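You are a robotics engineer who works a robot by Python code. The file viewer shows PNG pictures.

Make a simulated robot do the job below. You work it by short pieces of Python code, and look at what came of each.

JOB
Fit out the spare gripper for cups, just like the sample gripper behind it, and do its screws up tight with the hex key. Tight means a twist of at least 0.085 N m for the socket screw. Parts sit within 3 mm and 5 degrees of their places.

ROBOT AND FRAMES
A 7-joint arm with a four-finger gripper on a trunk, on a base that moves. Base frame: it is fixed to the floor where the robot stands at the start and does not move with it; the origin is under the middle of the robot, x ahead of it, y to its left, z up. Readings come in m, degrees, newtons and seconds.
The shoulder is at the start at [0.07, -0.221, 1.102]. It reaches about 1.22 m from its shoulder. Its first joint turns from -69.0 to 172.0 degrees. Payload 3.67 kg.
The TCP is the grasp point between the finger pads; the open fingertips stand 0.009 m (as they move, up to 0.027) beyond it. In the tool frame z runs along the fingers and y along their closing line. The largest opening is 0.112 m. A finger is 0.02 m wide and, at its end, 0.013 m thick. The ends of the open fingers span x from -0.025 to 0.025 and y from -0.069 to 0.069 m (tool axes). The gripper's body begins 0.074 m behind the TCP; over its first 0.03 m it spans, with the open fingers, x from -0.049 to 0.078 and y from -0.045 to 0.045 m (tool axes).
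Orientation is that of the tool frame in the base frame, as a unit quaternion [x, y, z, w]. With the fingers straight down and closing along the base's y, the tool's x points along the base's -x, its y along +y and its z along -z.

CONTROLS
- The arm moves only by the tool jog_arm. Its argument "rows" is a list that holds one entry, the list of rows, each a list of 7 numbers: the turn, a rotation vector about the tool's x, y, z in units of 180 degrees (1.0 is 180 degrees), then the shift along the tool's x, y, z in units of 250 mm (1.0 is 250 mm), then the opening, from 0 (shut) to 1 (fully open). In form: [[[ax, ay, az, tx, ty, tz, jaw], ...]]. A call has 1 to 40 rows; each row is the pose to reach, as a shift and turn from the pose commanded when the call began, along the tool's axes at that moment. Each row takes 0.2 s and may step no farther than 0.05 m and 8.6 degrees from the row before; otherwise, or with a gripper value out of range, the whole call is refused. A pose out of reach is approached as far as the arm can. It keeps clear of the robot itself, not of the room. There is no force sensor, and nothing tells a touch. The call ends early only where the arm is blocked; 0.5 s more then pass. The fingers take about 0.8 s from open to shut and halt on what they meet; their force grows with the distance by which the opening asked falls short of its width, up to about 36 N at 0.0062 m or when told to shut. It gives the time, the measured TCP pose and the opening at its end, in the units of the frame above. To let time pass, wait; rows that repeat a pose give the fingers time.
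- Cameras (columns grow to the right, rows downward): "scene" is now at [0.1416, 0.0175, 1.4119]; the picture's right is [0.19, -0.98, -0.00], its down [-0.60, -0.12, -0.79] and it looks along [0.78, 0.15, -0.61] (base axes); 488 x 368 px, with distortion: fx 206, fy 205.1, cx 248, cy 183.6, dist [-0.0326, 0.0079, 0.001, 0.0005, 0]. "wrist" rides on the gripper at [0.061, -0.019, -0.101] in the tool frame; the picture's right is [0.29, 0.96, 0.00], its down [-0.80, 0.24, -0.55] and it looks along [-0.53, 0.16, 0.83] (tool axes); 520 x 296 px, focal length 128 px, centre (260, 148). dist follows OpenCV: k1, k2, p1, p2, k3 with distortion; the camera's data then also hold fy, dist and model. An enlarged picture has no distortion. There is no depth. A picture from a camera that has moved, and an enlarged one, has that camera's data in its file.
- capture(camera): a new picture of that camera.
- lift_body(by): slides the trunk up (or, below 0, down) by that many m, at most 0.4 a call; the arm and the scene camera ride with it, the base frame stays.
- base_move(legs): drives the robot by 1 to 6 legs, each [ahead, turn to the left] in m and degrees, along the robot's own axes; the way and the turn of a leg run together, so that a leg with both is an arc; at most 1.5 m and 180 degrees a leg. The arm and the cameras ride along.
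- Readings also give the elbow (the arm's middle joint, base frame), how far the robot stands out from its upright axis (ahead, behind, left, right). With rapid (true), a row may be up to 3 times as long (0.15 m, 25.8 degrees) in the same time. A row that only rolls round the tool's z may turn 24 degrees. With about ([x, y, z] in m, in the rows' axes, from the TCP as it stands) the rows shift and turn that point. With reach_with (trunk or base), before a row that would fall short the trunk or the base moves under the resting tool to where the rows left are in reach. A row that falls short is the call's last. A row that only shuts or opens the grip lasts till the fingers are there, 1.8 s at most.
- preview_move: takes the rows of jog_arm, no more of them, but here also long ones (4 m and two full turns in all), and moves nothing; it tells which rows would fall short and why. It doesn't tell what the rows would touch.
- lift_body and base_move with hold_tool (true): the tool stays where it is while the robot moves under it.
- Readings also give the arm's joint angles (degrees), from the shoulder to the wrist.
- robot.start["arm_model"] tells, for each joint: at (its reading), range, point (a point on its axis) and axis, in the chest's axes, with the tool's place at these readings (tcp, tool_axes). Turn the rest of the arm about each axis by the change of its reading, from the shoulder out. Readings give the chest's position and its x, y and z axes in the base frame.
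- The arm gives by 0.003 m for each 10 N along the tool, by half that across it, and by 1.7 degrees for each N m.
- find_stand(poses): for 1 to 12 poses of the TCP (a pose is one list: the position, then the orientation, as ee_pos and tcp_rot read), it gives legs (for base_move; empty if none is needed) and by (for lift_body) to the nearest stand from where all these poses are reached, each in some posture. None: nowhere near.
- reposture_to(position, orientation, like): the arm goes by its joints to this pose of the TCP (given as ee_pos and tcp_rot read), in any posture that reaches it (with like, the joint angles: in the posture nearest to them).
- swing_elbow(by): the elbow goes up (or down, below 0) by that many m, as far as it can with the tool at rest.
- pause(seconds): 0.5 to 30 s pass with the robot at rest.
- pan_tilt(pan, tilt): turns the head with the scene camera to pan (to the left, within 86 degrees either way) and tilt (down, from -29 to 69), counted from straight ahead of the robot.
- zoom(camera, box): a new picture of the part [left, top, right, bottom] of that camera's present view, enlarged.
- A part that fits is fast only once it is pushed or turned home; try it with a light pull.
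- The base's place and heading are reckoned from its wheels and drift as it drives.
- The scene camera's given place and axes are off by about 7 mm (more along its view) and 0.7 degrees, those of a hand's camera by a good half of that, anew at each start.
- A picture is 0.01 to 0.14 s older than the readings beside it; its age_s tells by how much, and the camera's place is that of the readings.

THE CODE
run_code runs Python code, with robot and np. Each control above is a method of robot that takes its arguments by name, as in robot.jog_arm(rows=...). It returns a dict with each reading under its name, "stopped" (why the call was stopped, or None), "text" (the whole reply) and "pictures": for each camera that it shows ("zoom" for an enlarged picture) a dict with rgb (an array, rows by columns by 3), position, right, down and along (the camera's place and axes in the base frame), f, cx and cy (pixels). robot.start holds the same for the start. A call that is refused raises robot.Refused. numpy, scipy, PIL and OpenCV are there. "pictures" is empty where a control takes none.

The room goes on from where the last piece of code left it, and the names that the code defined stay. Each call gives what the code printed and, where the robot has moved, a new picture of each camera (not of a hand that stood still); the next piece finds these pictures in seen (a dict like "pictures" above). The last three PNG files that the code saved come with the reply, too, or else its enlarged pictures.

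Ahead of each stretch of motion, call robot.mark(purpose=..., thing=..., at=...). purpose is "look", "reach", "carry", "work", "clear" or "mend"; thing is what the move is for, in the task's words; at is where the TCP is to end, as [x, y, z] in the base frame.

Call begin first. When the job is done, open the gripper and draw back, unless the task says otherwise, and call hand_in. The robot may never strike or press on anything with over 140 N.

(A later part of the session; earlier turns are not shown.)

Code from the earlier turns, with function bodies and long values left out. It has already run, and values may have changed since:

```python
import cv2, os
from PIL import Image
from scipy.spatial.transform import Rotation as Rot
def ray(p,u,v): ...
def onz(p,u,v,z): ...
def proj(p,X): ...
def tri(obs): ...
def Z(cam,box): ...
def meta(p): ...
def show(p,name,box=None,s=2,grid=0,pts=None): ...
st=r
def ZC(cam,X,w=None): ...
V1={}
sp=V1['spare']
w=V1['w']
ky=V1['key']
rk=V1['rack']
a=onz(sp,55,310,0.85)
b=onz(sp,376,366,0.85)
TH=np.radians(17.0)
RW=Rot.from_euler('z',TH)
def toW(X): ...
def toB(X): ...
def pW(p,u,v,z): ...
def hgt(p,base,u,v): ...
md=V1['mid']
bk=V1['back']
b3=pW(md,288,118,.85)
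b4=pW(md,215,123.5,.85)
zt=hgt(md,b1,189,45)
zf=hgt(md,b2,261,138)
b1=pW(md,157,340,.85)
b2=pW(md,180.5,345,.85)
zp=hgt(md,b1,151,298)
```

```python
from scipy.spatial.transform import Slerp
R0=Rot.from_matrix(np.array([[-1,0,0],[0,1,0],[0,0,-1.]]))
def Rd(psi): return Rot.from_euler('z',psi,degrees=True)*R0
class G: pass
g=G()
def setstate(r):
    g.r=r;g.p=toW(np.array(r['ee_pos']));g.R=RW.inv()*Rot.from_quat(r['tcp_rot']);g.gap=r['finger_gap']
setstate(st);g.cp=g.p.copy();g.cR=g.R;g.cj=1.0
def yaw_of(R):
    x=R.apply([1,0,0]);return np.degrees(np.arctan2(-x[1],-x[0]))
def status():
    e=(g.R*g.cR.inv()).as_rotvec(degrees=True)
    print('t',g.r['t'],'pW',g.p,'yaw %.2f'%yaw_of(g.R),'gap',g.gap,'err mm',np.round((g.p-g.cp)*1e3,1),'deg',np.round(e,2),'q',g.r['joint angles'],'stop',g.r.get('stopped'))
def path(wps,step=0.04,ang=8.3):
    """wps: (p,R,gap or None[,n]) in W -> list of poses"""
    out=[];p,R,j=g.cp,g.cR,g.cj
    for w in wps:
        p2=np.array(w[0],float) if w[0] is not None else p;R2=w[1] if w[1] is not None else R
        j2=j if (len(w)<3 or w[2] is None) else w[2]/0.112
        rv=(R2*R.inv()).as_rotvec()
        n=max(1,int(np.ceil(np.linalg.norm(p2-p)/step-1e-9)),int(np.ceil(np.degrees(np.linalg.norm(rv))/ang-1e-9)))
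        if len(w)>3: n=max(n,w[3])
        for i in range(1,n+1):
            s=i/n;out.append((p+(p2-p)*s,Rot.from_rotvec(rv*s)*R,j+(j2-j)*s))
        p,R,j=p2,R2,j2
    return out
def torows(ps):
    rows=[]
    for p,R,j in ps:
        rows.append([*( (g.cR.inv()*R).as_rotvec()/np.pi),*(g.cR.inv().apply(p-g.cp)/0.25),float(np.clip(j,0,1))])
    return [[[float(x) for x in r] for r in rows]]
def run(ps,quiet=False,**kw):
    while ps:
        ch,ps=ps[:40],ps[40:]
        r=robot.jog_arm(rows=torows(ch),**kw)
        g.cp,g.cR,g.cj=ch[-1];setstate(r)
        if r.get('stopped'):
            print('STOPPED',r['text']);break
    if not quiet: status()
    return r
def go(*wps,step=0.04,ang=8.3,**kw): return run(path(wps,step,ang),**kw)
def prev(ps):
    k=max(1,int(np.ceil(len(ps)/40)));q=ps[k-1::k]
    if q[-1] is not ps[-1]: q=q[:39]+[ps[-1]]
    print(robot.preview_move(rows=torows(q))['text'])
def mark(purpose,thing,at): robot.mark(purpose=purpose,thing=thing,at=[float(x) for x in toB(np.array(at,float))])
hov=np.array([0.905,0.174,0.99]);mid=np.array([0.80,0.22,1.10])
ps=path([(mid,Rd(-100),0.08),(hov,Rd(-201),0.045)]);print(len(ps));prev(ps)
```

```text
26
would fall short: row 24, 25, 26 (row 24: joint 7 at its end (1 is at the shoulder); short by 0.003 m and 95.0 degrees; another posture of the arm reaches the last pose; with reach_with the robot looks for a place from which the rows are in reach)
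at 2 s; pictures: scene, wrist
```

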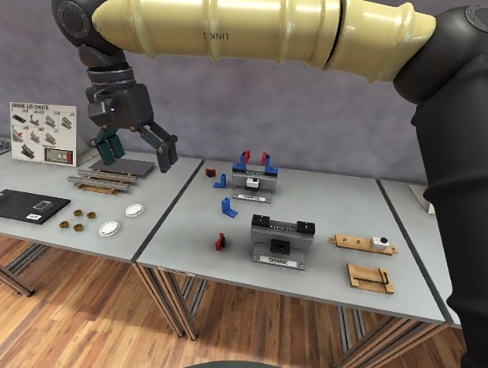

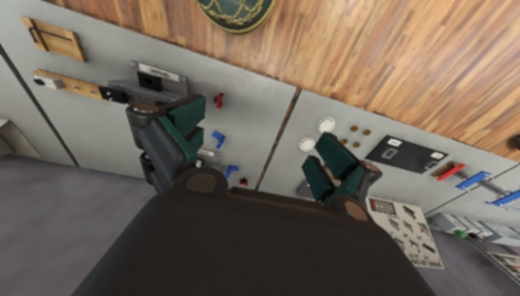

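```python
def torows(ps):
    rows=[];last=np.zeros(3)
    for p,R,j in ps:
        rv=(g.cR.inv()*R).as_rotvec();a=np.linalg.norm(rv)
        ax=rv/a if a>1e-9 else (last/np.linalg.norm(last) if np.linalg.norm(last)>0 else np.array([0,0,1.]))
        rv=min([ax*(a+2*np.pi*k) for k in (-2,-1,0,1)],key=lambda v:np.linalg.norm(v-last));last=rv
        rows.append([*(rv/np.pi),*(g.cR.inv().apply(p-g.cp)/0.25),float(np.clip(j,0,1))])
    return [[[float(x) for x in r] for r in rows]]
prev(ps)
AM=robot.start['arm_model']
def FK(q,chest=None):
    R=Rot.identity();t=np.zeros(3);pts=[]
    for i in range(7):
        a=np.array(AM['axis'][i]);a=a/np.linalg.norm(a);p=np.array(AM['point'][i])
        Ri=Rot.from_rotvec(a*np.radians(q[i]-AM['at'][i]))
        pts.append(R.apply(p)+t)
        t=t+R.apply(p-Ri.apply(p));R=R*Ri
    P=R.apply(AM['tcp'])+t;Rt=R*Rot.from_matrix(np.array(AM['tool_axes']).T)
    C=Rot.from_matrix(np.array(g.r['chest axes']).T);c=np.array(g.r['chest position'])
    return toW(C.apply(P)+c),RW.inv()*C*Rt,toW(C.apply(np.array(pts))+c)
print(FK(g.r['joint angles'])[0],g.p,FK(g.r['joint angles'])[2])
from scipy.optimize import least_squares
def IK(p,R,q0):
    lo,hi=np.array(AM['range']).T
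    def f(q):
        P,Rq,_=FK(q);return np.r_[(P-p)*1000,(Rq*R.inv()).as_rotvec()*300,(q-q0)*0.01]
    s=least_squares(f,np.clip(q0,lo+.1,hi-.1),bounds=(lo,hi));return s.x,np.linalg.norm(s.fun[:6])
q=np.array(g.r['joint angles'])
for p,R,j in ps[::5]+ps[-1:]:
    q,e=IK(p,R,q);print(np.round(q),round(e,2),FK(q)[2][3])
```

```text
every row is in reach
[0.6828 0.2667 1.2079] [0.6834 0.2665 1.2084] [[ 0.3061 -0.1688  1.1018]
 [ 0.3067 -0.2541  1.1018]
 [ 0.437  -0.2518  1.1876]
 [ 0.7379 -0.21    1.3913]
 [ 0.7407 -0.0544  1.4173]
 [ 0.6828  0.2666  1.4294]
 [ 0.6827  0.2666  1.3744]]
[124.   0.  95.  97. 124.  91. -74.] 0.0 [ 0.7363 -0.2156  1.3945]
[127.   2.  86.  97. 126.  84. -42.] 0.0 [ 0.7253 -0.235   1.4118]
[130.   3.  76.  97. 129.  76. -11.] 0.0 [ 0.7119 -0.2402  1.4293]
[133.   1.  66.  96. 134.  69.  20.] 0.0 [ 0.6971 -0.2298  1.4463]
[136.  -2.  55.  95. 141.  61.  51.] 0.0 [ 0.6828 -0.2038  1.4592]
[137.  -7.  45.  93. 150.  55.  79.] 0.0 [ 0.6727 -0.1649  1.4621]
[137.  -7.  45.  93. 150.  55.  79.] 0.0 [ 0.6727 -0.1649  1.4621]
at 2 s; pictures: scene, wrist
```

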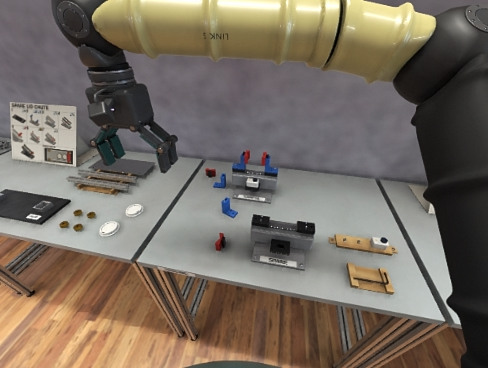

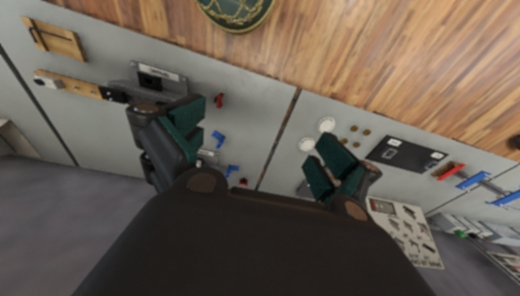

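```python
CAL={'scene':np.zeros(6),'wrist':np.zeros(6)}
def tag(p,cam):
    p=dict(p);p['cam']=cam;p['tp']=g.p.copy();p['tR']=g.R;p['gap']=g.gap
    M=np.array([p['right'],p['down'],p['along']]).T;U,_,Vt=np.linalg.svd(M)
    p['Rc']=RW.inv().as_matrix()@U@Vt;p['o']=toW(np.array(p['position']));return p
def campose(p,cal=None):
    c=(cal or CAL)[p['cam']]
    return p['o']+p['Rc']@c[:3],p['Rc']@Rot.from_rotvec(c[3:6]).as_matrix()
def cW(p,cal=None):
    o,R=campose(p,cal);q=dict(p);q.update(position=o,right=R[:,0],down=R[:,1],along=R[:,2]);return q
def P(p,X,cal=None): return proj(cW(p,cal),X)
def on(p,u,v,z): return onz(cW(p),u,v,z)
def T(obs): return tri([(cW(p),u,v) for p,u,v in obs])
def tool2W(X,p=None):
    return (p['tR'].apply(X)+p['tp']) if p else (g.R.apply(X)+g.p)
def full(cam): return tag(robot.capture(camera=cam)['pictures'][cam],cam)
def snap(cam,X,k=6):
    p=full(cam);u,v=P(p,np.array(X))[0];H,W=p['rgb'].shape[:2];w=W/k;h=H/k
    l=min(max(u-w/2,0),W-w);t=min(max(v-h/2,0),H-h)
    return tag(Z(cam,[float(l),float(t),float(l+w),float(t+h)]),cam)
for k in V1: V1[k]=tag(V1[k],'wrist' if k=='w' else 'scene')
V1['sfL']=snap('scene',tool2W([0,0.056,-0.005]));V1['sfR']=snap('scene',tool2W([0,-0.056,-0.005]))
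V1['wfL']=snap('wrist',tool2W([0,0.056,0.0]),4);V1['wfR']=snap('wrist',tool2W([0,-0.056,0.0]),4)
mark('reach','blue finger (right)',[0.905,0.174,0.915])
r=go((mid,Rd(-100),0.08))
V2={}
V2['spare']=snap('wrist',[0.78,-0.0,0.93],4);V2['f1']=snap('wrist',[0.9,0.16,0.88],6);V2['pad']=snap('wrist',[0.755,0.15,0.87],6)
V2['sf']=snap('scene',tool2W([0,0,0]),5)
show(V2['spare'],'a.png',grid=20);show(V2['f1'],'b.png',grid=20);show(V2['sf'],'c.png',grid=20)
```

```text
t 5.1 pW [0.7974 0.2191 1.0996] yaw -99.94 gap 0.0801 err mm [-2.6 -0.9 -0.4] deg [ 0.02 -0.26  0.06] q [130.6, 2.6, 72.6, 97.1, 130.0, 73.9, 2.5] stop None
at 5 s; pictures: scene, wrist, a.png, b.png, c.png
```

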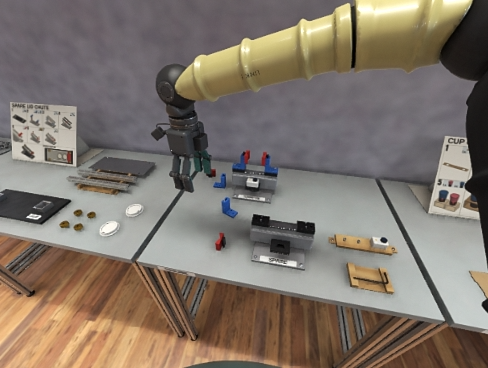

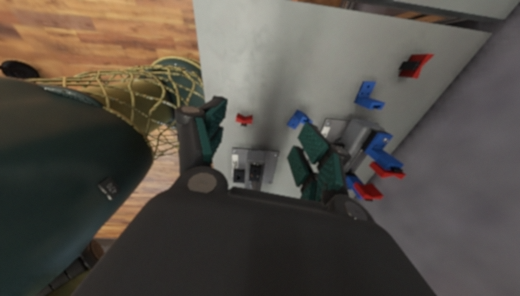

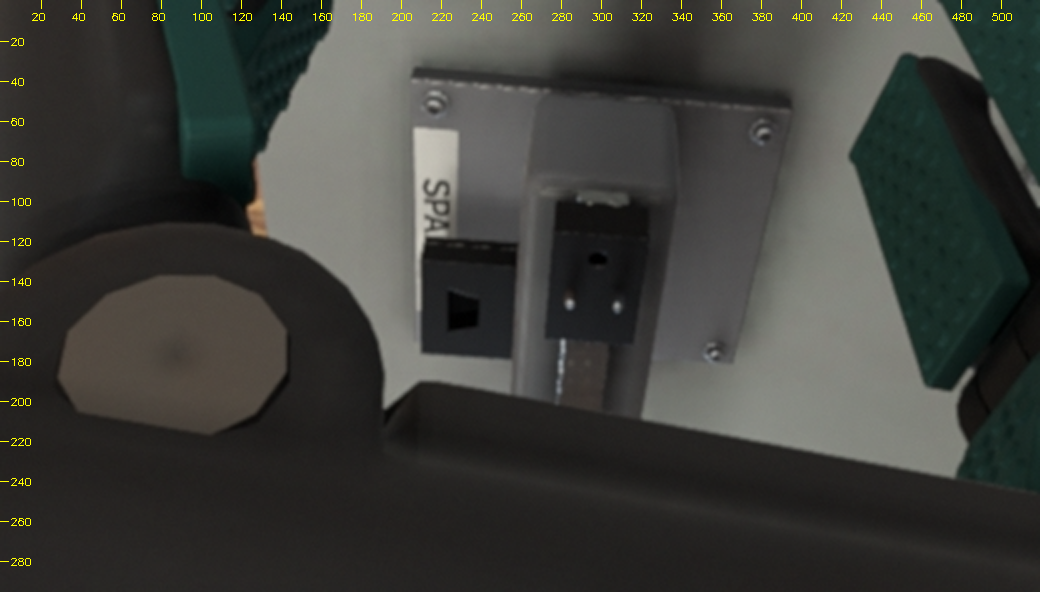

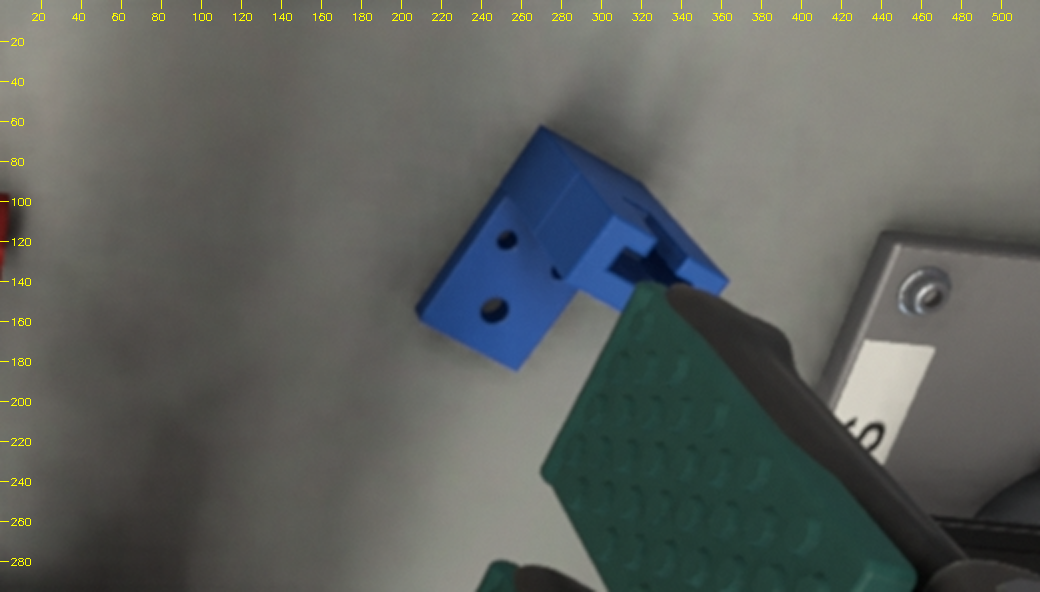

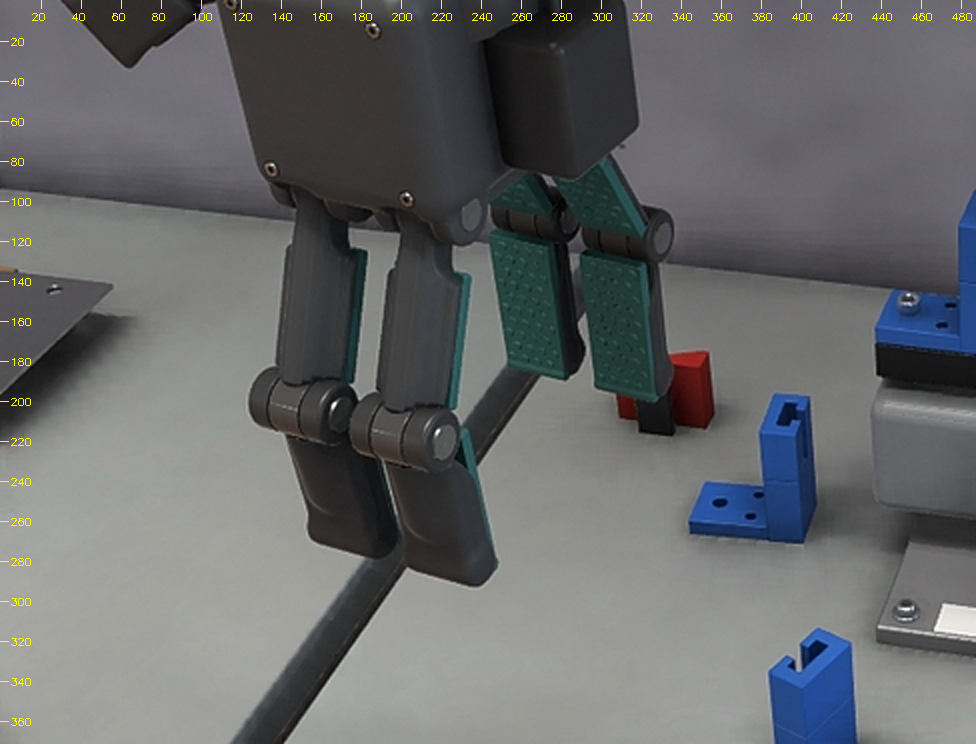

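```python
V2['f2']=snap('wrist',[1.05,0.24,0.88],6);V2['pad2']=snap('wrist',[1.115,0.31,0.87],6);V2['wfL']=snap('wrist',tool2W([0,0.04,0.005]),4)
V2['sspare']=snap('scene',[0.78,-0.036,0.91],6)
def sync(): g.cp=g.p.copy();g.cR=g.R
sync()
r=go((hov,Rd(-201),0.05))
V3={}
V3['f1']=snap('wrist',[0.9,0.165,0.89],5);V3['wf']=snap('wrist',tool2W([0,0,0.015]),4)
V3['sf']=snap('scene',[0.9,0.17,0.925],5)
V3['spare']=snap('wrist',[0.8,0.03,0.94],6)
show(V3['f1'],'a.png',grid=20);show(V3['wf'],'b.png',grid=20);show(V3['sf'],'c.png',grid=20)
```

```text
t 8.5 pW [0.9057 0.1734 0.9884] yaw 158.64 gap 0.0496 err mm [ 0.7 -0.6 -1.6] deg [ 0.33  0.25 -0.36] q [134.1, -3.8, 48.6, 92.5, 143.2, 57.3, 83.7] stop None
at 9 s; pictures: scene, wrist, a.png, b.png, c.png
```

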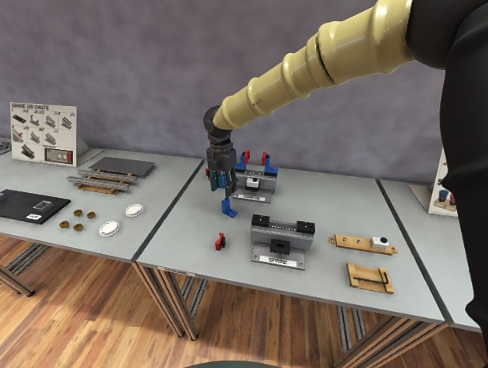

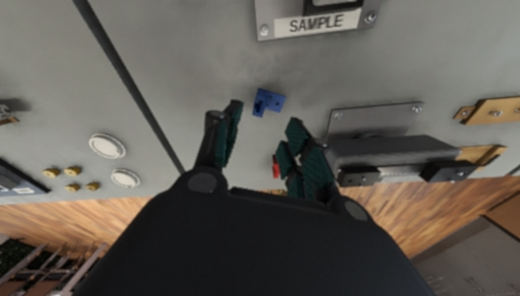

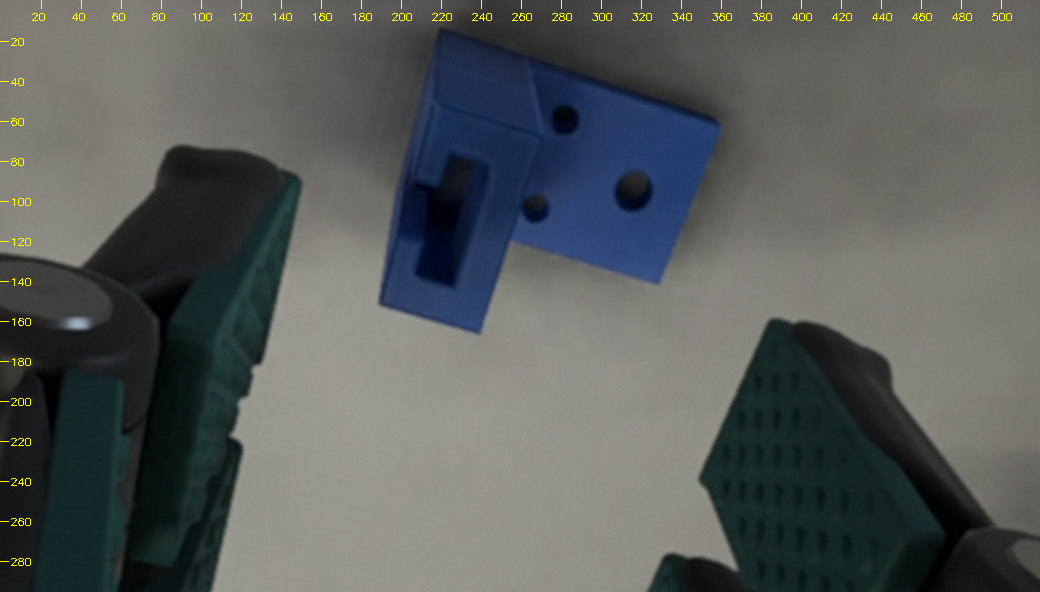

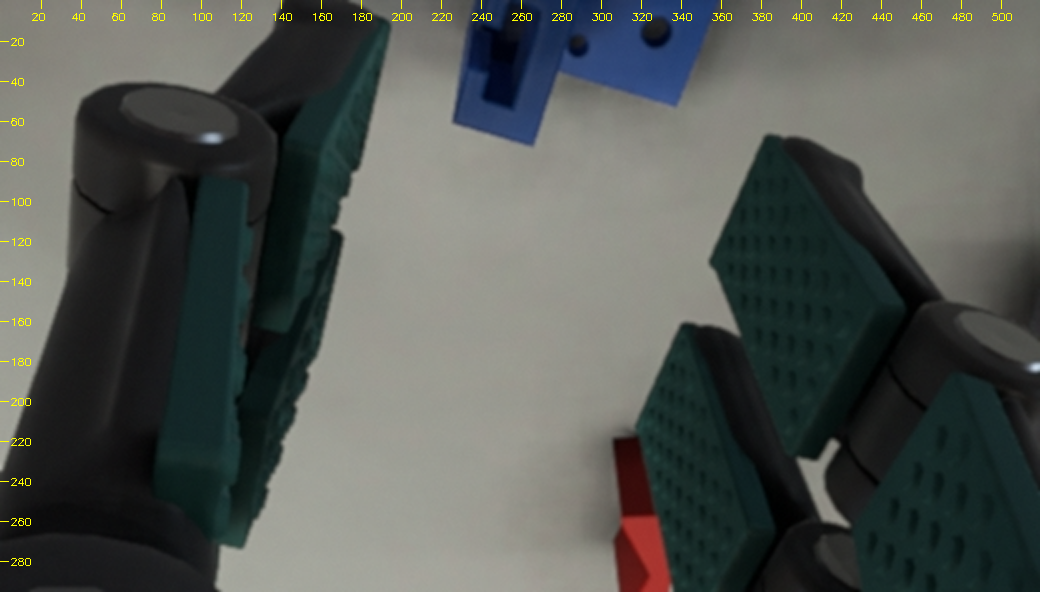

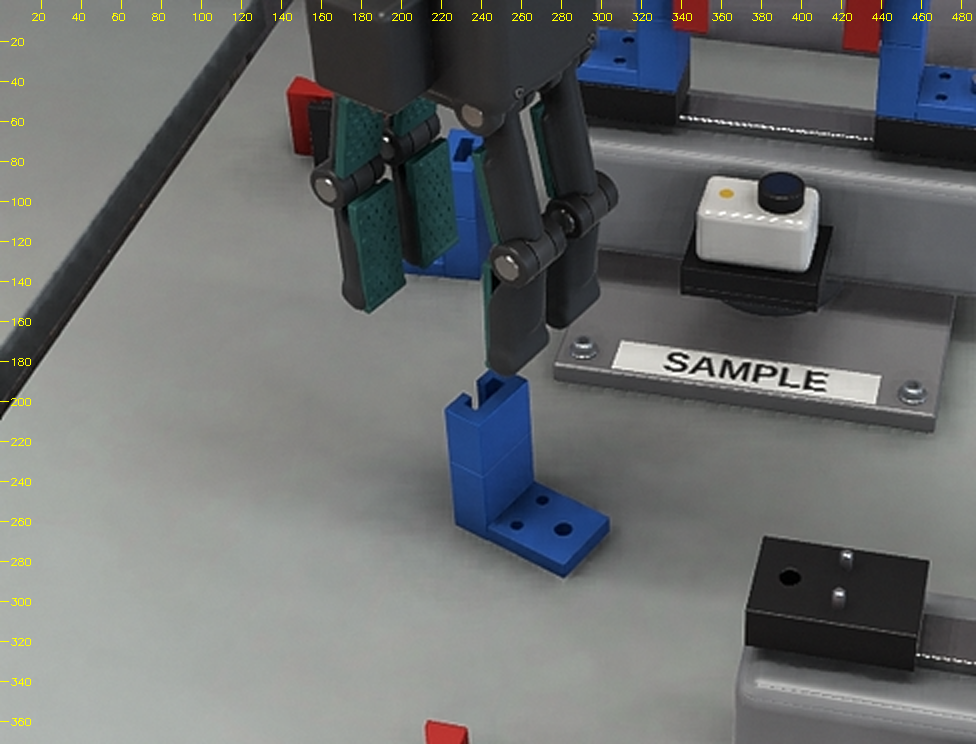

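```python
from scipy.spatial import ConvexHull
from scipy.ndimage import map_coordinates, gaussian_filter
PAR={};PRI={}
def setp(n,v,s=None,keep=False):
    if keep and n in PAR: return
    PAR[n]=np.atleast_1d(np.array(v,float)).copy()
    if s is not None: PRI[n]=(PAR[n].copy(),np.ones_like(PAR[n])*np.array(s,float))
setp('scene',np.zeros(6),[.006]*3+[.012]*3);setp('wrist',np.zeros(6),[.004]*3+[.008]*3)
CAL=PAR
def rv2m(r): return cv2.Rodrigues(np.asarray(r,float))[0]
def standid(p): return 'S%.4f_%.4f_%.4f'%tuple(p['tp'])
SIGT=[.0004]*3+[.002]*3;SIGS=[.0003]*3+[.0006]*3
def toolpose(p,par=None):
    par=par or PAR;d=par.get('t'+standid(p));M=p['tR'].as_matrix()
    if d is None: return p['tp'],M
    return p['tp']+d[:3],rv2m(d[3:])@M
def campose(p,par=None):
    par=par or PAR;c=par[p['cam']];o=p['o']+p['Rc']@c[:3];R=p['Rc']@rv2m(c[3:6])
    d=par.get(('t' if p['cam']=='wrist' else 's')+standid(p))
    if d is not None:
        D=rv2m(d[3:])
        if p['cam']=='wrist': o=p['tp']+d[:3]+D@(o-p['tp'])
        else: o=o+d[:3]
        R=D@R
    return o,R
def prj(p,X,par=None):
    o,R=campose(p,par);Y=(X-o)@R
    return np.c_[p['cx']+p['f']*Y[:,0]/Y[:,2],p['cy']+p['f']*Y[:,1]/Y[:,2]]
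class Mesh:
    def __init__(s): s.V=[];s.E=[];s.S=[]
    def prism(s,poly,z0,z1,edges=True,solid=True,skip=()):
        n=len(poly);b=len(s.V);s.V+= [(x,y,z0) for x,y in poly]+[(x,y,z1) for x,y in poly]
        if edges:
            for i in range(n):
                j=(i+1)%n
                for k,e in (('b',(b+i,b+j)),('t',(b+n+i,b+n+j)),('v',(b+i,b+n+i))):
                    if k not in skip and (k,i) not in skip: s.E.append(e)
        if solid: s.S.append(list(range(b,b+2*n)))
    def box(s,x0,x1,y0,y1,z0,z1,**k): s.prism([(x0,y0),(x1,y0),(x1,y1),(x0,y1)],z0,z1,**k)
    def line(s,pts,close=False):
        b=len(s.V);s.V+=[tuple(p) for p in pts];n=len(pts)
        s.E+=[(b+i,b+(i+1)%n) for i in range(n if close else n-1)]
    def circ(s,x,y,z,r,n=16): s.line([(x+r*np.cos(a),y+r*np.sin(a),z) for a in np.arange(n)*2*np.pi/n],True)
    def hull(s,pts):
        b=len(s.V);s.V+=[tuple(p) for p in pts];s.S.append(list(range(b,len(s.V))))
def tipz(gap,par=None):
    z0,L,a=(par or PAR)['link'];return z0-L+np.sqrt(L*L-(gap/2-a)**2)
setp('link',[0.027,0.055,0.015],[.002,.005,.004])
setp('fx',[0.005,0.025,0.0],[.001,.001,.001])
def m_grip(par,p):
    m=Mesh();h=p['gap']/2+par['fx'][2];t=tipz(p['gap'],par);a,b=par['fx'][:2]
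    for sx in (1,-1):
        for sy in (1,-1):
            x0,x1=sorted((sx*a,sx*b))
            m.hull([(x,sy*y,z) for x in (x0,x1) for y,z in ((h,t),(h+.011,t),(h+.014,t-.005),(h+.014,t-.04),(h,t-.04))])
            m.hull([(x,sy*(h+.010+.0095*np.cos(k)),t-.047+.0095*np.sin(k)) for x in (x0-.001,x1+.001) for k in np.arange(8)*np.pi/4])
            m.hull([(x,sy*(y+d),z) for x in (x0,x1) for y,z in ((h+.010,t-.05),(.025,-.074)) for d in (-.010,.008)])
    m.box(-.035,.035,-.045,.045,-.2,-.072,edges=False);m.box(-.05,-.03,-.02,.02,-.13,-.08,edges=False)
    return m
def m_finger(par,p=None):
    L,W,tU,H,hF,xs,xp,yp,rs,rp,s0,s1,sw,nw=par['dF']*1e-3;m=Mesh();w=W/2
    m.box(0,tU,-w,w,0,H,skip=[('b',1),('v',1),('v',2),('t',3)]);m.box(tU,L,-w,w,0,hF,skip=[('b',3),('v',0),('v',3)])
    m.line([(tU,-w,hF),(tU,-w,H)]);m.line([(tU,w,hF),(tU,w,H)])
    m.line([(0,-w,H),(0,-nw/2,H),(s0,-nw/2,H),(s0,-sw/2,H),(s1,-sw/2,H),(s1,sw/2,H),(s0,sw/2,H),(s0,nw/2,H),(0,nw/2,H),(0,w,H)])
    m.circ(xs,0,hF,rs);m.circ(xp,yp,hF,rp,12);m.circ(xp,-yp,hF,rp,12)
    return m
setp('dF',[50,28,15.5,58,8,40,24,8,3.3,2.3,4.5,10.5,16.5,9],2.)
def m_spare(par,p=None):
    y0,y1,w,h,ys,yp,xp,rs,sx0,sx1,sw,sz,tx0,tx1,tw0,tw1,px,py,pz,ph=par['dS']*1e-3;m=Mesh()
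    for s in (1,-1):
        m.box(-w/2,w/2,*sorted((s*y0,s*y1)),-h,0);m.circ(0,s*ys,0,rs)
    m.box(-.028,.028,-.092,.092,-.07,-h-.001,edges=False)
    m.box(sx0,sx1,-sw/2,sw/2,sz-.012,sz,skip=['b'])
    m.line([(tx0,-tw0/2,sz),(tx0,tw0/2,sz),(tx1,tw1/2,sz),(tx1,-tw1/2,sz)],True)
    m.box(-px,px,-py,py,pz,pz+ph)
    return m
setp('dS',[40.5,91.5,30,14,81.5,66,8,3,-69,-30,55,-45,-57.7,-45,25,17,77,78,-100,7],3.)
OBJ={}
def addobj(n,model,pose,frame='W',sig=None):
    OBJ[n]=(model,frame);setp('o'+n,pose,sig if sig is not None else [.02,.02,.02,1e-4,1e-4,.3])
def poseR(v): return rv2m([0,0,v[5]])@rv2m([v[3],v[4],0])
def omesh(n,p,par=None):
    par=par or PAR;model,frame=OBJ[n];m=model(par,p);v=par['o'+n];V=np.array(m.V)@poseR(v).T+v[:3]
    if frame=='T':
        t,M=toolpose(p,par);V=V@(M@np.diag([-1,1,-1.])).T+t
    elif frame=='G':
        t,M=toolpose(p,par);V=V@M.T+t
    m.V=V;return m
addobj('grip',m_grip,np.zeros(6),'G',1e-6)
def visible(X,o,solids,eps=2e-4):
    ok=np.ones(len(X),bool);D=o-X;D/=np.linalg.norm(D,axis=1)[:,None]
    for eq in solids:
        if np.all(eq[:,:3]@o+eq[:,3]<0): continue
        a=X@eq[:,:3].T+eq[:,3]+eps;b=D@eq[:,:3].T
        with np.errstate(all='ignore'):
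            t=-a/b;t0=np.where(b<0,t,-np.inf).max(1);t1=np.where(b>0,t,np.inf).min(1)
        ok&=~((np.maximum(t0,0)<t1)&(t0<np.linalg.norm(o-X,axis=1)))
    return ok
def samples(p,n,occ=(),sp=4):
    m=omesh(n,p);o,_=campose(p);E=np.array(m.E);uv=prj(p,m.V);I=[];S=[]
    for k,(a,b) in enumerate(E):
        l=np.linalg.norm(uv[a]-uv[b])
        if l<1.2 or l>5000: continue
        c=max(1,int(l/sp));I+=[k]*c;S+=list((np.arange(c)+.5)/c)
    I=np.array(I,int);S=np.array(S);A,B=E[I,0],E[I,1];X=m.V[A]*(1-S[:,None])+m.V[B]*S[:,None]
    sol=[]
    for q in dict.fromkeys((n,'grip',*occ)):
        mm=omesh(q,p);sol+=[ConvexHull(mm.V[s]).equations for s in mm.S]
    ok=visible(X,o,sol);x=prj(p,X);H,W=p['rgb'].shape[:2]
    ok&=(x[:,0]>4)&(x[:,0]<W-5)&(x[:,1]>4)&(x[:,1]<H-5)
    t=uv[B]-uv[A];t/=np.linalg.norm(t,axis=1)[:,None]
    return A[ok],B[ok],S[ok],x[ok],t[ok]
def measure(p,n,r=3,occ=(),thr=2.0):
    A,B,S,x,t=samples(p,n,occ)
    if len(A)==0: return None
    N=np.c_[-t[:,1],t[:,0]]
    if 'sm' not in p: p['sm']=gaussian_filter(p['rgb'].astype(float),(.7,.7,0))
    d=np.arange(-r-.5,r+.51,.25);prof=0
    for k in (-1.2,0,1.2):
        Q=x[:,None]+N[:,None]*d[None,:,None]+k*t[:,None]
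        prof=prof+np.stack([map_coordinates(p['sm'][...,c],[Q[...,1],Q[...,0]],order=3,mode='nearest') for c in range(3)],-1)/3
    gr=np.linalg.norm(prof[:,4:]-prof[:,:-4],axis=2)/1.7;dd=d[2:-2]
    pk=np.zeros_like(gr,bool);pk[:,1:-1]=(gr[:,1:-1]>gr[:,:-2])&(gr[:,1:-1]>=gr[:,2:])
    sc=gr*pk*np.exp(-.5*(dd/r)**2);i=sc.argmax(1);k=np.arange(len(i));ok=(sc[k,i]>0)&(gr[k,i]>thr);i=np.clip(i,1,len(dd)-2)
    off=dd[i]+.25*.5*(gr[k,i-1]-gr[k,i+1])/(gr[k,i-1]-2*gr[k,i]+gr[k,i+1]-1e-9)
    return dict(p=p,n=n,A=A[ok],B=B[ok],S=S[ok][:,None],N=N[ok],x=(x+N*off[:,None])[ok],w=np.clip(gr[k,i][ok]/8,.3,1))
def eres(e,par):
    V=omesh(e['n'],e['p'],par).V;X=V[e['A']]*(1-e['S'])+V[e['B']]*e['S']
    return ((prj(e['p'],X,par)-e['x'])*e['N']).sum(1)
def opt(n,p,loc,par):
    v=par['o'+n];X=np.array(loc(par) if callable(loc) else loc,float)@poseR(v).T+v[:3];fr=OBJ[n][1]
    if fr!='W':
        t,M=toolpose(p,par);X=X@((M@np.diag([-1,1,-1.])) if fr=='T' else M).T+t
    return X
def solve(free,edges=(),pts=(),ew=0.5,verbose=True,extra=None):
    """pts: (pic,obj,local or fn,u,v)"""
    free=list(dict.fromkeys(free));ix=np.cumsum([0]+[len(PAR[n]) for n in free])
    sg=np.concatenate([PRI[n][1] for n in free]);mu=np.concatenate([PRI[n][0] for n in free]);x0=np.concatenate([PAR[n] for n in free])
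    def un(x):
        par=dict(PAR);y=mu+x*sg
        for k,n in enumerate(free): par[n]=y[ix[k]:ix[k+1]]
        return par
    def rob(r,c): return np.sign(r)*c*np.sqrt(np.log1p((r/c)**2))
    def f(x):
        par=un(x);R=[x]
        for e in edges: R.append(rob(eres(e,par),.8)*e['w']*ew/.4)
        for p,n,loc,u,v in pts: R.append(rob(prj(p,opt(n,p,loc,par)[None],par)[0]-(u,v),6)/.7)
        if extra: R.append(extra(par))
        return np.concatenate(R)
    s=least_squares(f,(x0-mu)/sg,max_nfev=25,diff_step=None,x_scale='jac',ftol=1e-5);PAR.update(un(s.x))
    try: sd=np.sqrt(np.diag(np.linalg.inv(s.jac.T@s.jac)))*sg
    except: sd=sg*0
    g.sd={n:sd[ix[k]:ix[k+1]] for k,n in enumerate(free)}
    if verbose:
        if edges: print('edge med',[(e['n'],len(e['A']),round(float(np.median(np.abs(eres(e,PAR)))),2)) for e in edges])
        if pts: print('pt',[np.round(prj(p,opt(n,p,loc,PAR)[None])[0]-(u,v),1).tolist() for p,n,loc,u,v in pts])
def rep(*ns):
    for n in ns:
        v=PAR[n];sd=g.sd.get(n,v*0)
        if len(v)==6 and n[0]!='d': print(n,np.round(v[:3]*1e3,2),np.round(np.degrees(v[3:]),2),'+-',np.round(sd[:3]*1e3,2),np.round(np.degrees(sd[3:]),2))
        else: print(n,np.round(v,4 if n[0]!='d' else 2))
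def draw(p,objs,name,s=2,box=None,occ=()):
    im=p['rgb'];l,t,r,b=box or [0,0,im.shape[1],im.shape[0]]
    show(p,name,box,s,20);im=np.array(Image.open(name))
    for n in objs:
        _,_,_,x,_=samples(p,n,tuple(objs)+tuple(occ),sp=2.5)
        for u,v in x: cv2.circle(im,(int(round(((u-l+.5)*s-.5)*16)),int(round(((v-t+.5)*s-.5)*16))),12,(255,255,0),-1,cv2.LINE_AA,4)
    Image.fromarray(im).save(name)
def stands(pics):
    out=[]
    for p in pics:
        a='t'+standid(p);setp(a,np.zeros(6),SIGT,True);out.append(a)
        if p['cam']=='scene': a='s'+standid(p);setp(a,np.zeros(6),SIGS,True);out.append(a)
    return list(dict.fromkeys(out))
addobj('f1',m_finger,[0.908,0.181,0.85,0,0,np.radians(-111)]);addobj('spare',m_spare,[0.8,-0.036,0.95,0,0,0])
for V in (V1,V2,V3):
    for k,p in V.items():
        if p['cam']=='scene': print(p['o'],p['Rc'][:,2]);break
draw(V3['f1'],['f1'],'a.png');draw(V2['spare'],['spare'],'b.png');show(V3['spare'],'c.png',grid=20)
```

```text
[ 0.3766 -0.0153  1.4117] [ 0.7765  0.1553 -0.6107]
[ 0.3751 -0.0156  1.4114] [ 0.7772  0.1555 -0.6098]
[ 0.3756 -0.016   1.4115] [ 0.7769  0.1556 -0.6101]
at 9 s; pictures: a.png, b.png, c.png
```

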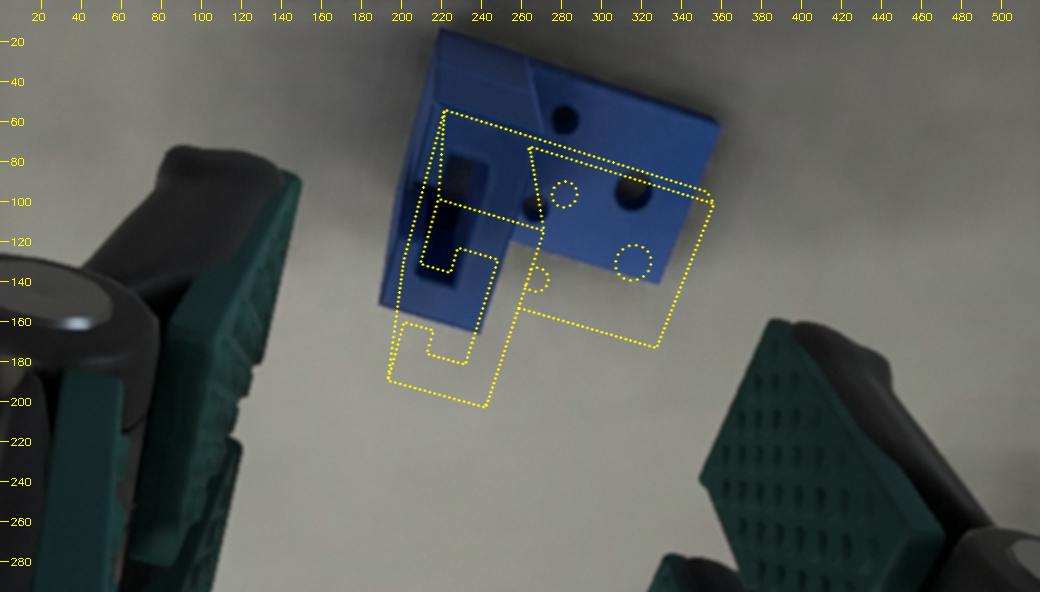

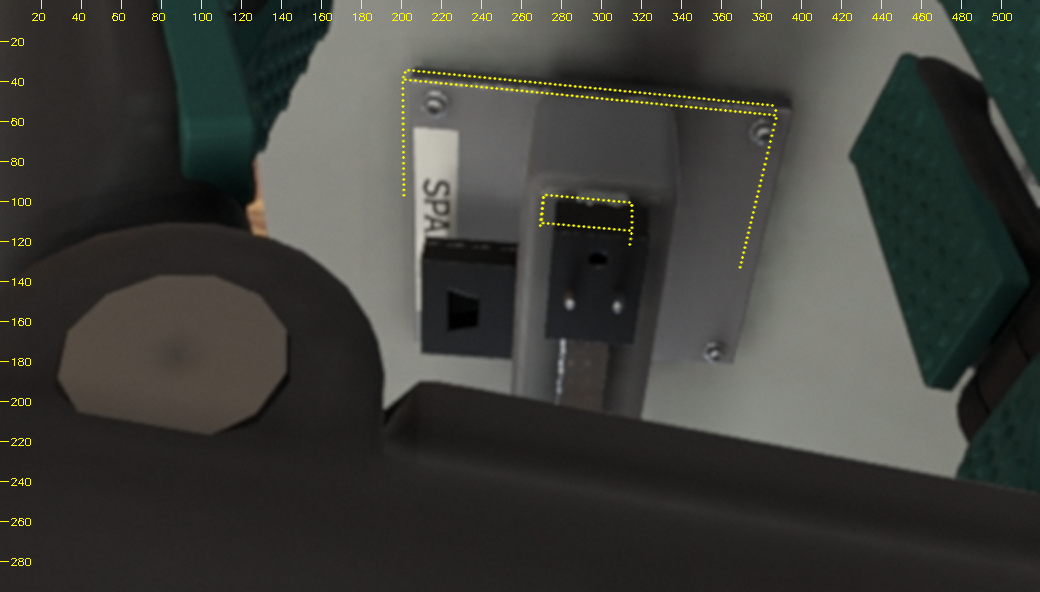

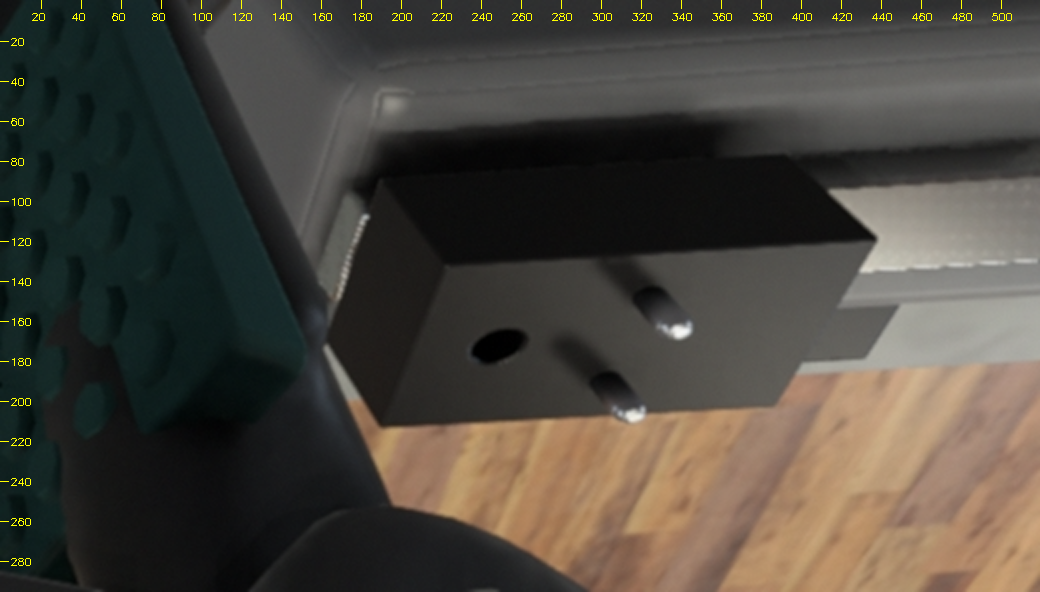

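```python
def multi(ps,name,s=2):
    ims=[]
    for p in ps:
        show(p,'/tmp/t.png',None,s,20);ims.append(np.array(Image.open('/tmp/t.png')))
    W=max(i.shape[1] for i in ims)
    Image.fromarray(np.vstack([np.pad(i,((0,0),(0,W-i.shape[1]),(0,0))) for i in ims])).save(name)
show(V1['sfL'],'a.png',grid=20);show(V1['wfL'],'b.png',grid=20);show(V1['wfR'],'c.png',grid=20)
```

```text
at 9 s; pictures: a.png, b.png, c.png
```

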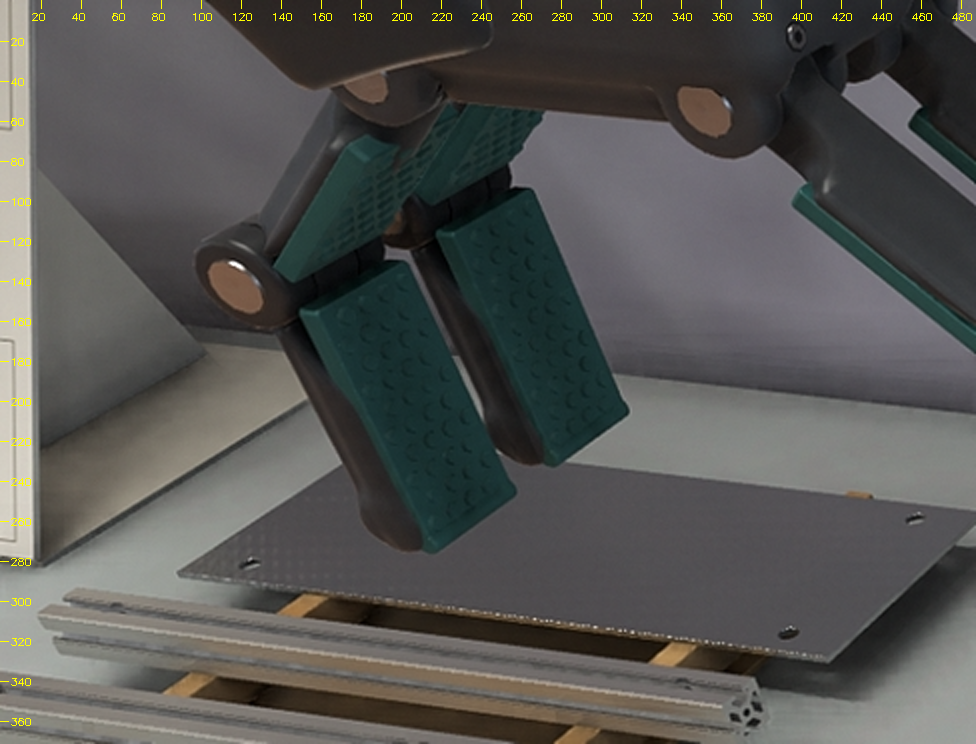

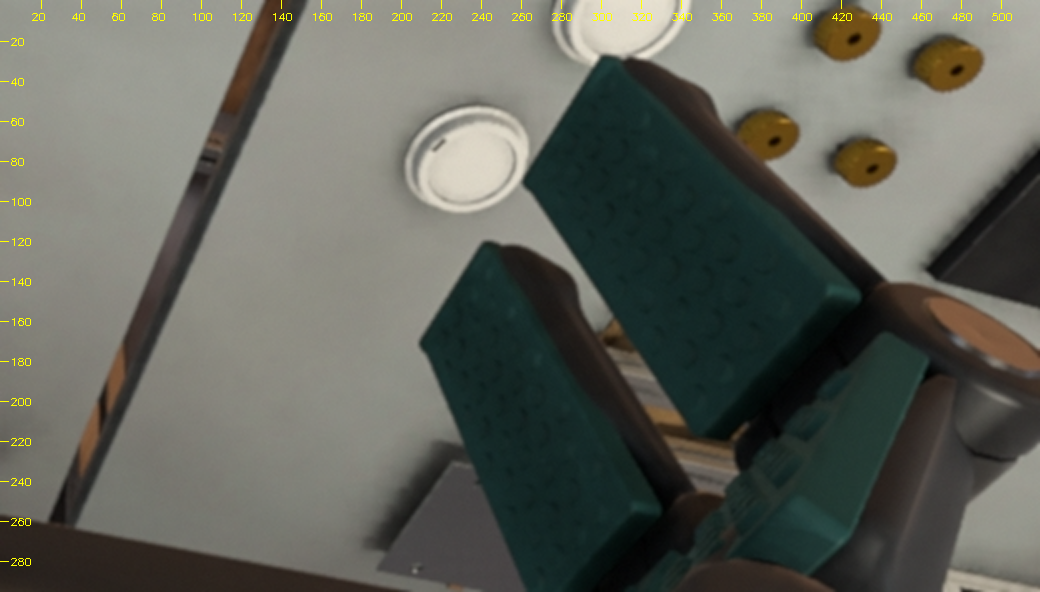

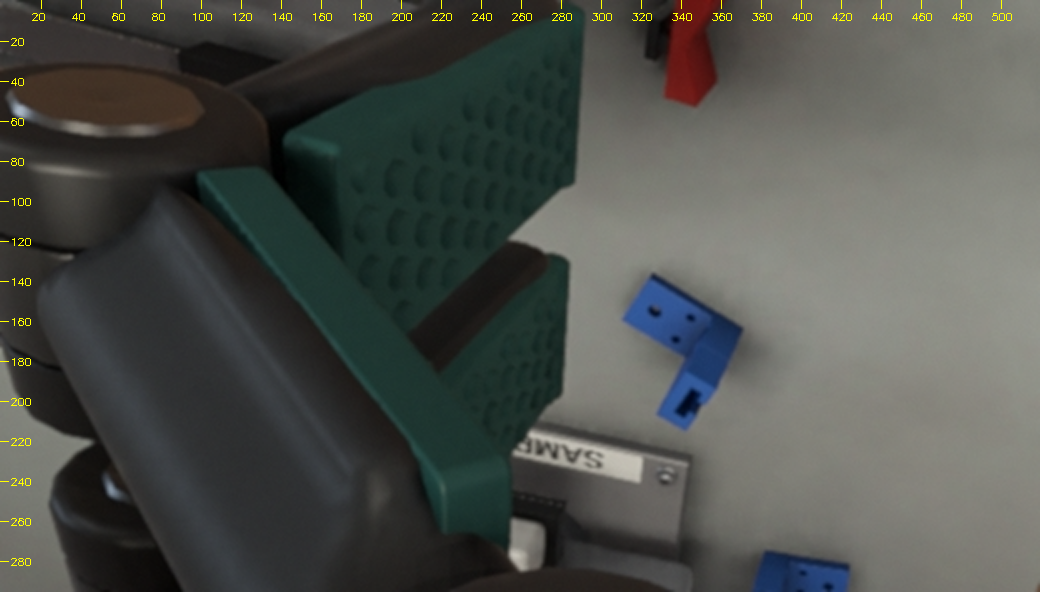

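```python
def tipc(p,k,sy):
    return lambda par:[{2:par['fx'][1],1:par['fx'][0],-1:-par['fx'][0],-2:-par['fx'][1]}[k],sy*(p['gap']/2+par['fx'][2]),tipz(p['gap'],par)]
GP=[]
def addtips(p,sy,lst):
    for k,uv in zip((2,1,-1,-2),lst):
        if uv: GP.append((p,'grip',tipc(p,k,sy),*uv))
addtips(V1['sfL'],1,[(217,276),(258,246),(277,233),(314,206)])
addtips(V1['wfL'],1,[(300,27),(260.5,88),(242,119.5),(208.5,170.5)])
addtips(V1['wfR'],-1,[(291,4),(286.5,91),(283.5,128),(280.5,197)])
addtips(V3['wf'],1,[(383,67),(354,130),(340,161),(317,213)]);addtips(V3['wf'],-1,[(194,10),(179,83),(171,116),None])
addtips(V3['sf'],-1,[(228,120),(210,133),(202,141),(183,155)])
addtips(V2['sf'],1,[(253,184),(282,189),(297,193.5),(327,200)])
addtips(V2['f1'],1,[(318,140),(269,235),(245,280),None]);addtips(V2['spare'],1,[None,None,(451,26),(424,77)])
def fl(name):
    def f(par):
        L,W,tU,H,hF,xs,xp,yp=par['dF'][:8]*1e-3;w=W/2
        return dict(i0m=(0,-w,0),i0p=(0,w,0),o0m=(L,-w,0),o0p=(L,w,0),ofm=(L,-w,hF),ofp=(L,w,hF),iHm=(0,-w,H),iHp=(0,w,H),oHm=(tU,-w,H),oHp=(tU,w,H),s=(xs,0,hF),pm=(xp,-yp,hF),pp=(xp,yp,hF))[name]
    return f
def sl(name,s):
    def f(par):
        y0,y1,w,h,ys,yp,xp=par['dS'][:7]*1e-3
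        return dict(fo=(-w/2,s*y1,0),fi=(-w/2,s*y0,0),bo=(w/2,s*y1,0),bi=(w/2,s*y0,0),s=(0,s*ys,0))[name]
    return f
PT=[]
for p,d in [(V1['mid'],dict(i0m=(195,114.5),o0m=(261,146.5),o0p=(288,118),iHm=(189,45),oHm=(210,55),oHp=(239,28),iHp=(219,18.5),s=(260,117.5),pm=(232,115),pp=(247.5,100))),
  (V3['f1'],dict(i0p=(220,13.5),ofp=(358.5,62),ofm=(328.5,141),iHm=(189,151.5),oHm=(239,166),oHp=(270,67),iHp=(217,50),s=(316,94),pp=(281.5,59),pm=(267,103))),
  (V2['f1'],dict(i0m=(270,61.5),ofm=(209,160),ofp=(258,184.5),iHp=(364,138),s=(246.5,154),pm=(253,119))),
  (V3['sf'],dict(i0m=(227,261),o0m=(281,288),iHm=(222,204),s=(281,264),pm=(257.5,262),pp=(270.5,249)))]:
    PT+=[(p,'f1',fl(k),*uv) for k,uv in d.items()]
for p,s,d in [(V1['spare'],1,dict(fo=(57,69.5),bo=(67,25),bi=(166,40),fi=(159.5,85),s=(83,50))),(V1['spare'],-1,dict(fi=(326,111),bi=(331,64),bo=(436,80),fo=(440,128.5),s=(415.5,100))),
  (V3['spare'],1,dict(bo=(222,132),bi=(438,118.5),fi=(387,202),fo=(190,212.5),s=(249,172))),(V2['spare'],1,dict(s=(298,129),fi=(272,168),bi=(316,171))),
  (V3['sf'],1,dict(s=(394,288),bo=(381,267),bi=(464,280))),(V1['w'],-1,dict(s=(287.5,248.5),fo=(268,226)))]:
    PT+=[(p,'spare',sl(k,s),*uv) for k,uv in d.items()]
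pics=[x[0] for x in PT+GP]
free=['scene','wrist','link','fx','of1','ospare','dF','dS']+stands(pics)
solve(free,pts=PT+GP);rep(*free)
```

```text
pt [[0.9, -0.1], [-0.1, -0.3], [-0.6, -0.0], [0.6, 0.2], [-0.4, -0.6], [-0.8, -0.2], [-0.5, 0.5], [0.3, -0.1], [0.5, 0.2], [-0.2, 0.3], [-1.2, -0.0], [0.9, 0.4], [0.1, 0.3], [0.1, -0.0], [0.2, -0.2], [0.6, -0.4], [-0.5, -0.5], [-0.1, 0.6], [-0.2, -0.2], [-0.2, 0.5], [-0.5, 0.5], [0.6, -0.7], [0.1, 0.0], [0.1, 0.8], [0.4, 0.2], [0.1, 0.1], [0.2, 0.7], [0.1, -0.1], [-0.1, 0.2], [-0.4, 0.1], [0.0, 0.3], [-0.7, 0.9], [-0.3, -0.6], [0.4, 0.4], [0.5, 0.1], [0.2, -0.2], [0.3, -0.1], [3.6, 0.0], [-1.1, 0.4], [-0.4, 0.2], [-0.4, -0.5], [-1.0, 0.1], [0.7, -0.5], [0.9, 0.4], [-0.2, 0.2], [-0.9, 0.3], [-0.5, -0.5], [0.8, -1.4], [-0.6, 0.2], [-1.0, 0.3], [-0.1, 0.1], [-0.3, 0.8], [-0.8, -0.1], [0.6, 0.3], [-1.0, 0.4], [0.9, -0.7], [-0.4, 0.7], [0.2, -0.5], [-1.3, 0.9], [-6.3, 3.0], [-6.1, 4.2], [-5.9, 1.7], [-3.8, 0.6], [1.2, 4.4], [0.1, 1.2], [0.5, 2.5], [-0.8, -1.7], [-0.2, -1.5], [-0.6, 1.0], [-0.4, 0.7], [-1.1, 1.4], [0.2, -2.0], [-1.5, -1.0], [-1.2, 0.3], [0.1, -0.8], [1.2, -0.2], [0.1, -0.9], [1.2, -0.6], [0.8, -1.2], [0.0, 0.6], [-0.0, -0.3], [-1.0, 0.2], [5.5, -3.8], [3.5, -2.5], [3.7, -2.5], [1.4, -1.1], [1.1, -0.6]]
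scene [-4.58  0.97  4.55] [ 0.65  0.44 -0.4 ] +- [1.6  1.79 1.57] [0.11 0.13 0.1 ]
wrist [-1.61  1.58  2.77] [0.07 0.37 0.1 ] +- [0.24 0.98 1.47] [0.11 0.09 0.06]
link [0.0253 0.0683 0.0204]
fx [ 0.005   0.0242 -0.0004]
of1 [917.82 181.86 851.07] [   0.      0.   -111.02] +- [0.39 0.36 1.86] [0.01 0.01 0.18]
ospare [805.59 -35.16 954.59] [ 0.   -0.    0.09] +- [0.51 0.65 1.78] [0.01 0.01 0.16]
dF [50.14 28.65 15.02 58.37  6.94 39.73 24.14  7.82  3.3   2.3   4.5  10.5  16.5   9.  ]
dS [  40.62   91.52   30.37   14.     80.75   66.      8.      3.    -69.    -30.     55.    -45.    -57.7   -45.     25.     17.     77.     78.
 -100.      7.  ]
tS0.6834_0.2665_1.2084 [ 0.61 -0.49  0.37] [-0.16 -0.13  0.03] +- [0.37 0.37 0.37] [0.09 0.1  0.09]
sS0.6834_0.2665_1.2084 [-0.07  0.02 -0.06] [-0.02  0.    0.02] +- [0.28 0.27 0.28] [0.03 0.03 0.03]
tS0.9057_0.1734_0.9884 [-0.66  0.93 -0.2 ] [-0.09  0.14  0.01] +- [0.36 0.34 0.35] [0.1  0.1  0.09]
tS0.7974_0.2191_1.0996 [ 0.03 -0.46 -0.16] [-0.1  -0.15 -0.17] +- [0.34 0.33 0.33] [0.09 0.09 0.09]
sS0.9057_0.1734_0.9884 [-0.01 -0.07 -0.08] [ 0.    0.02 -0.02] +- [0.28 0.27 0.28] [0.03 0.03 0.03]
sS0.7974_0.2191_1.0996 [0.09 0.06 0.13] [ 0.01 -0.02 -0.  ] +- [0.29 0.28 0.28] [0.03 0.03 0.03]
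at 9 s; pictures: none, as the robot has not moved
```

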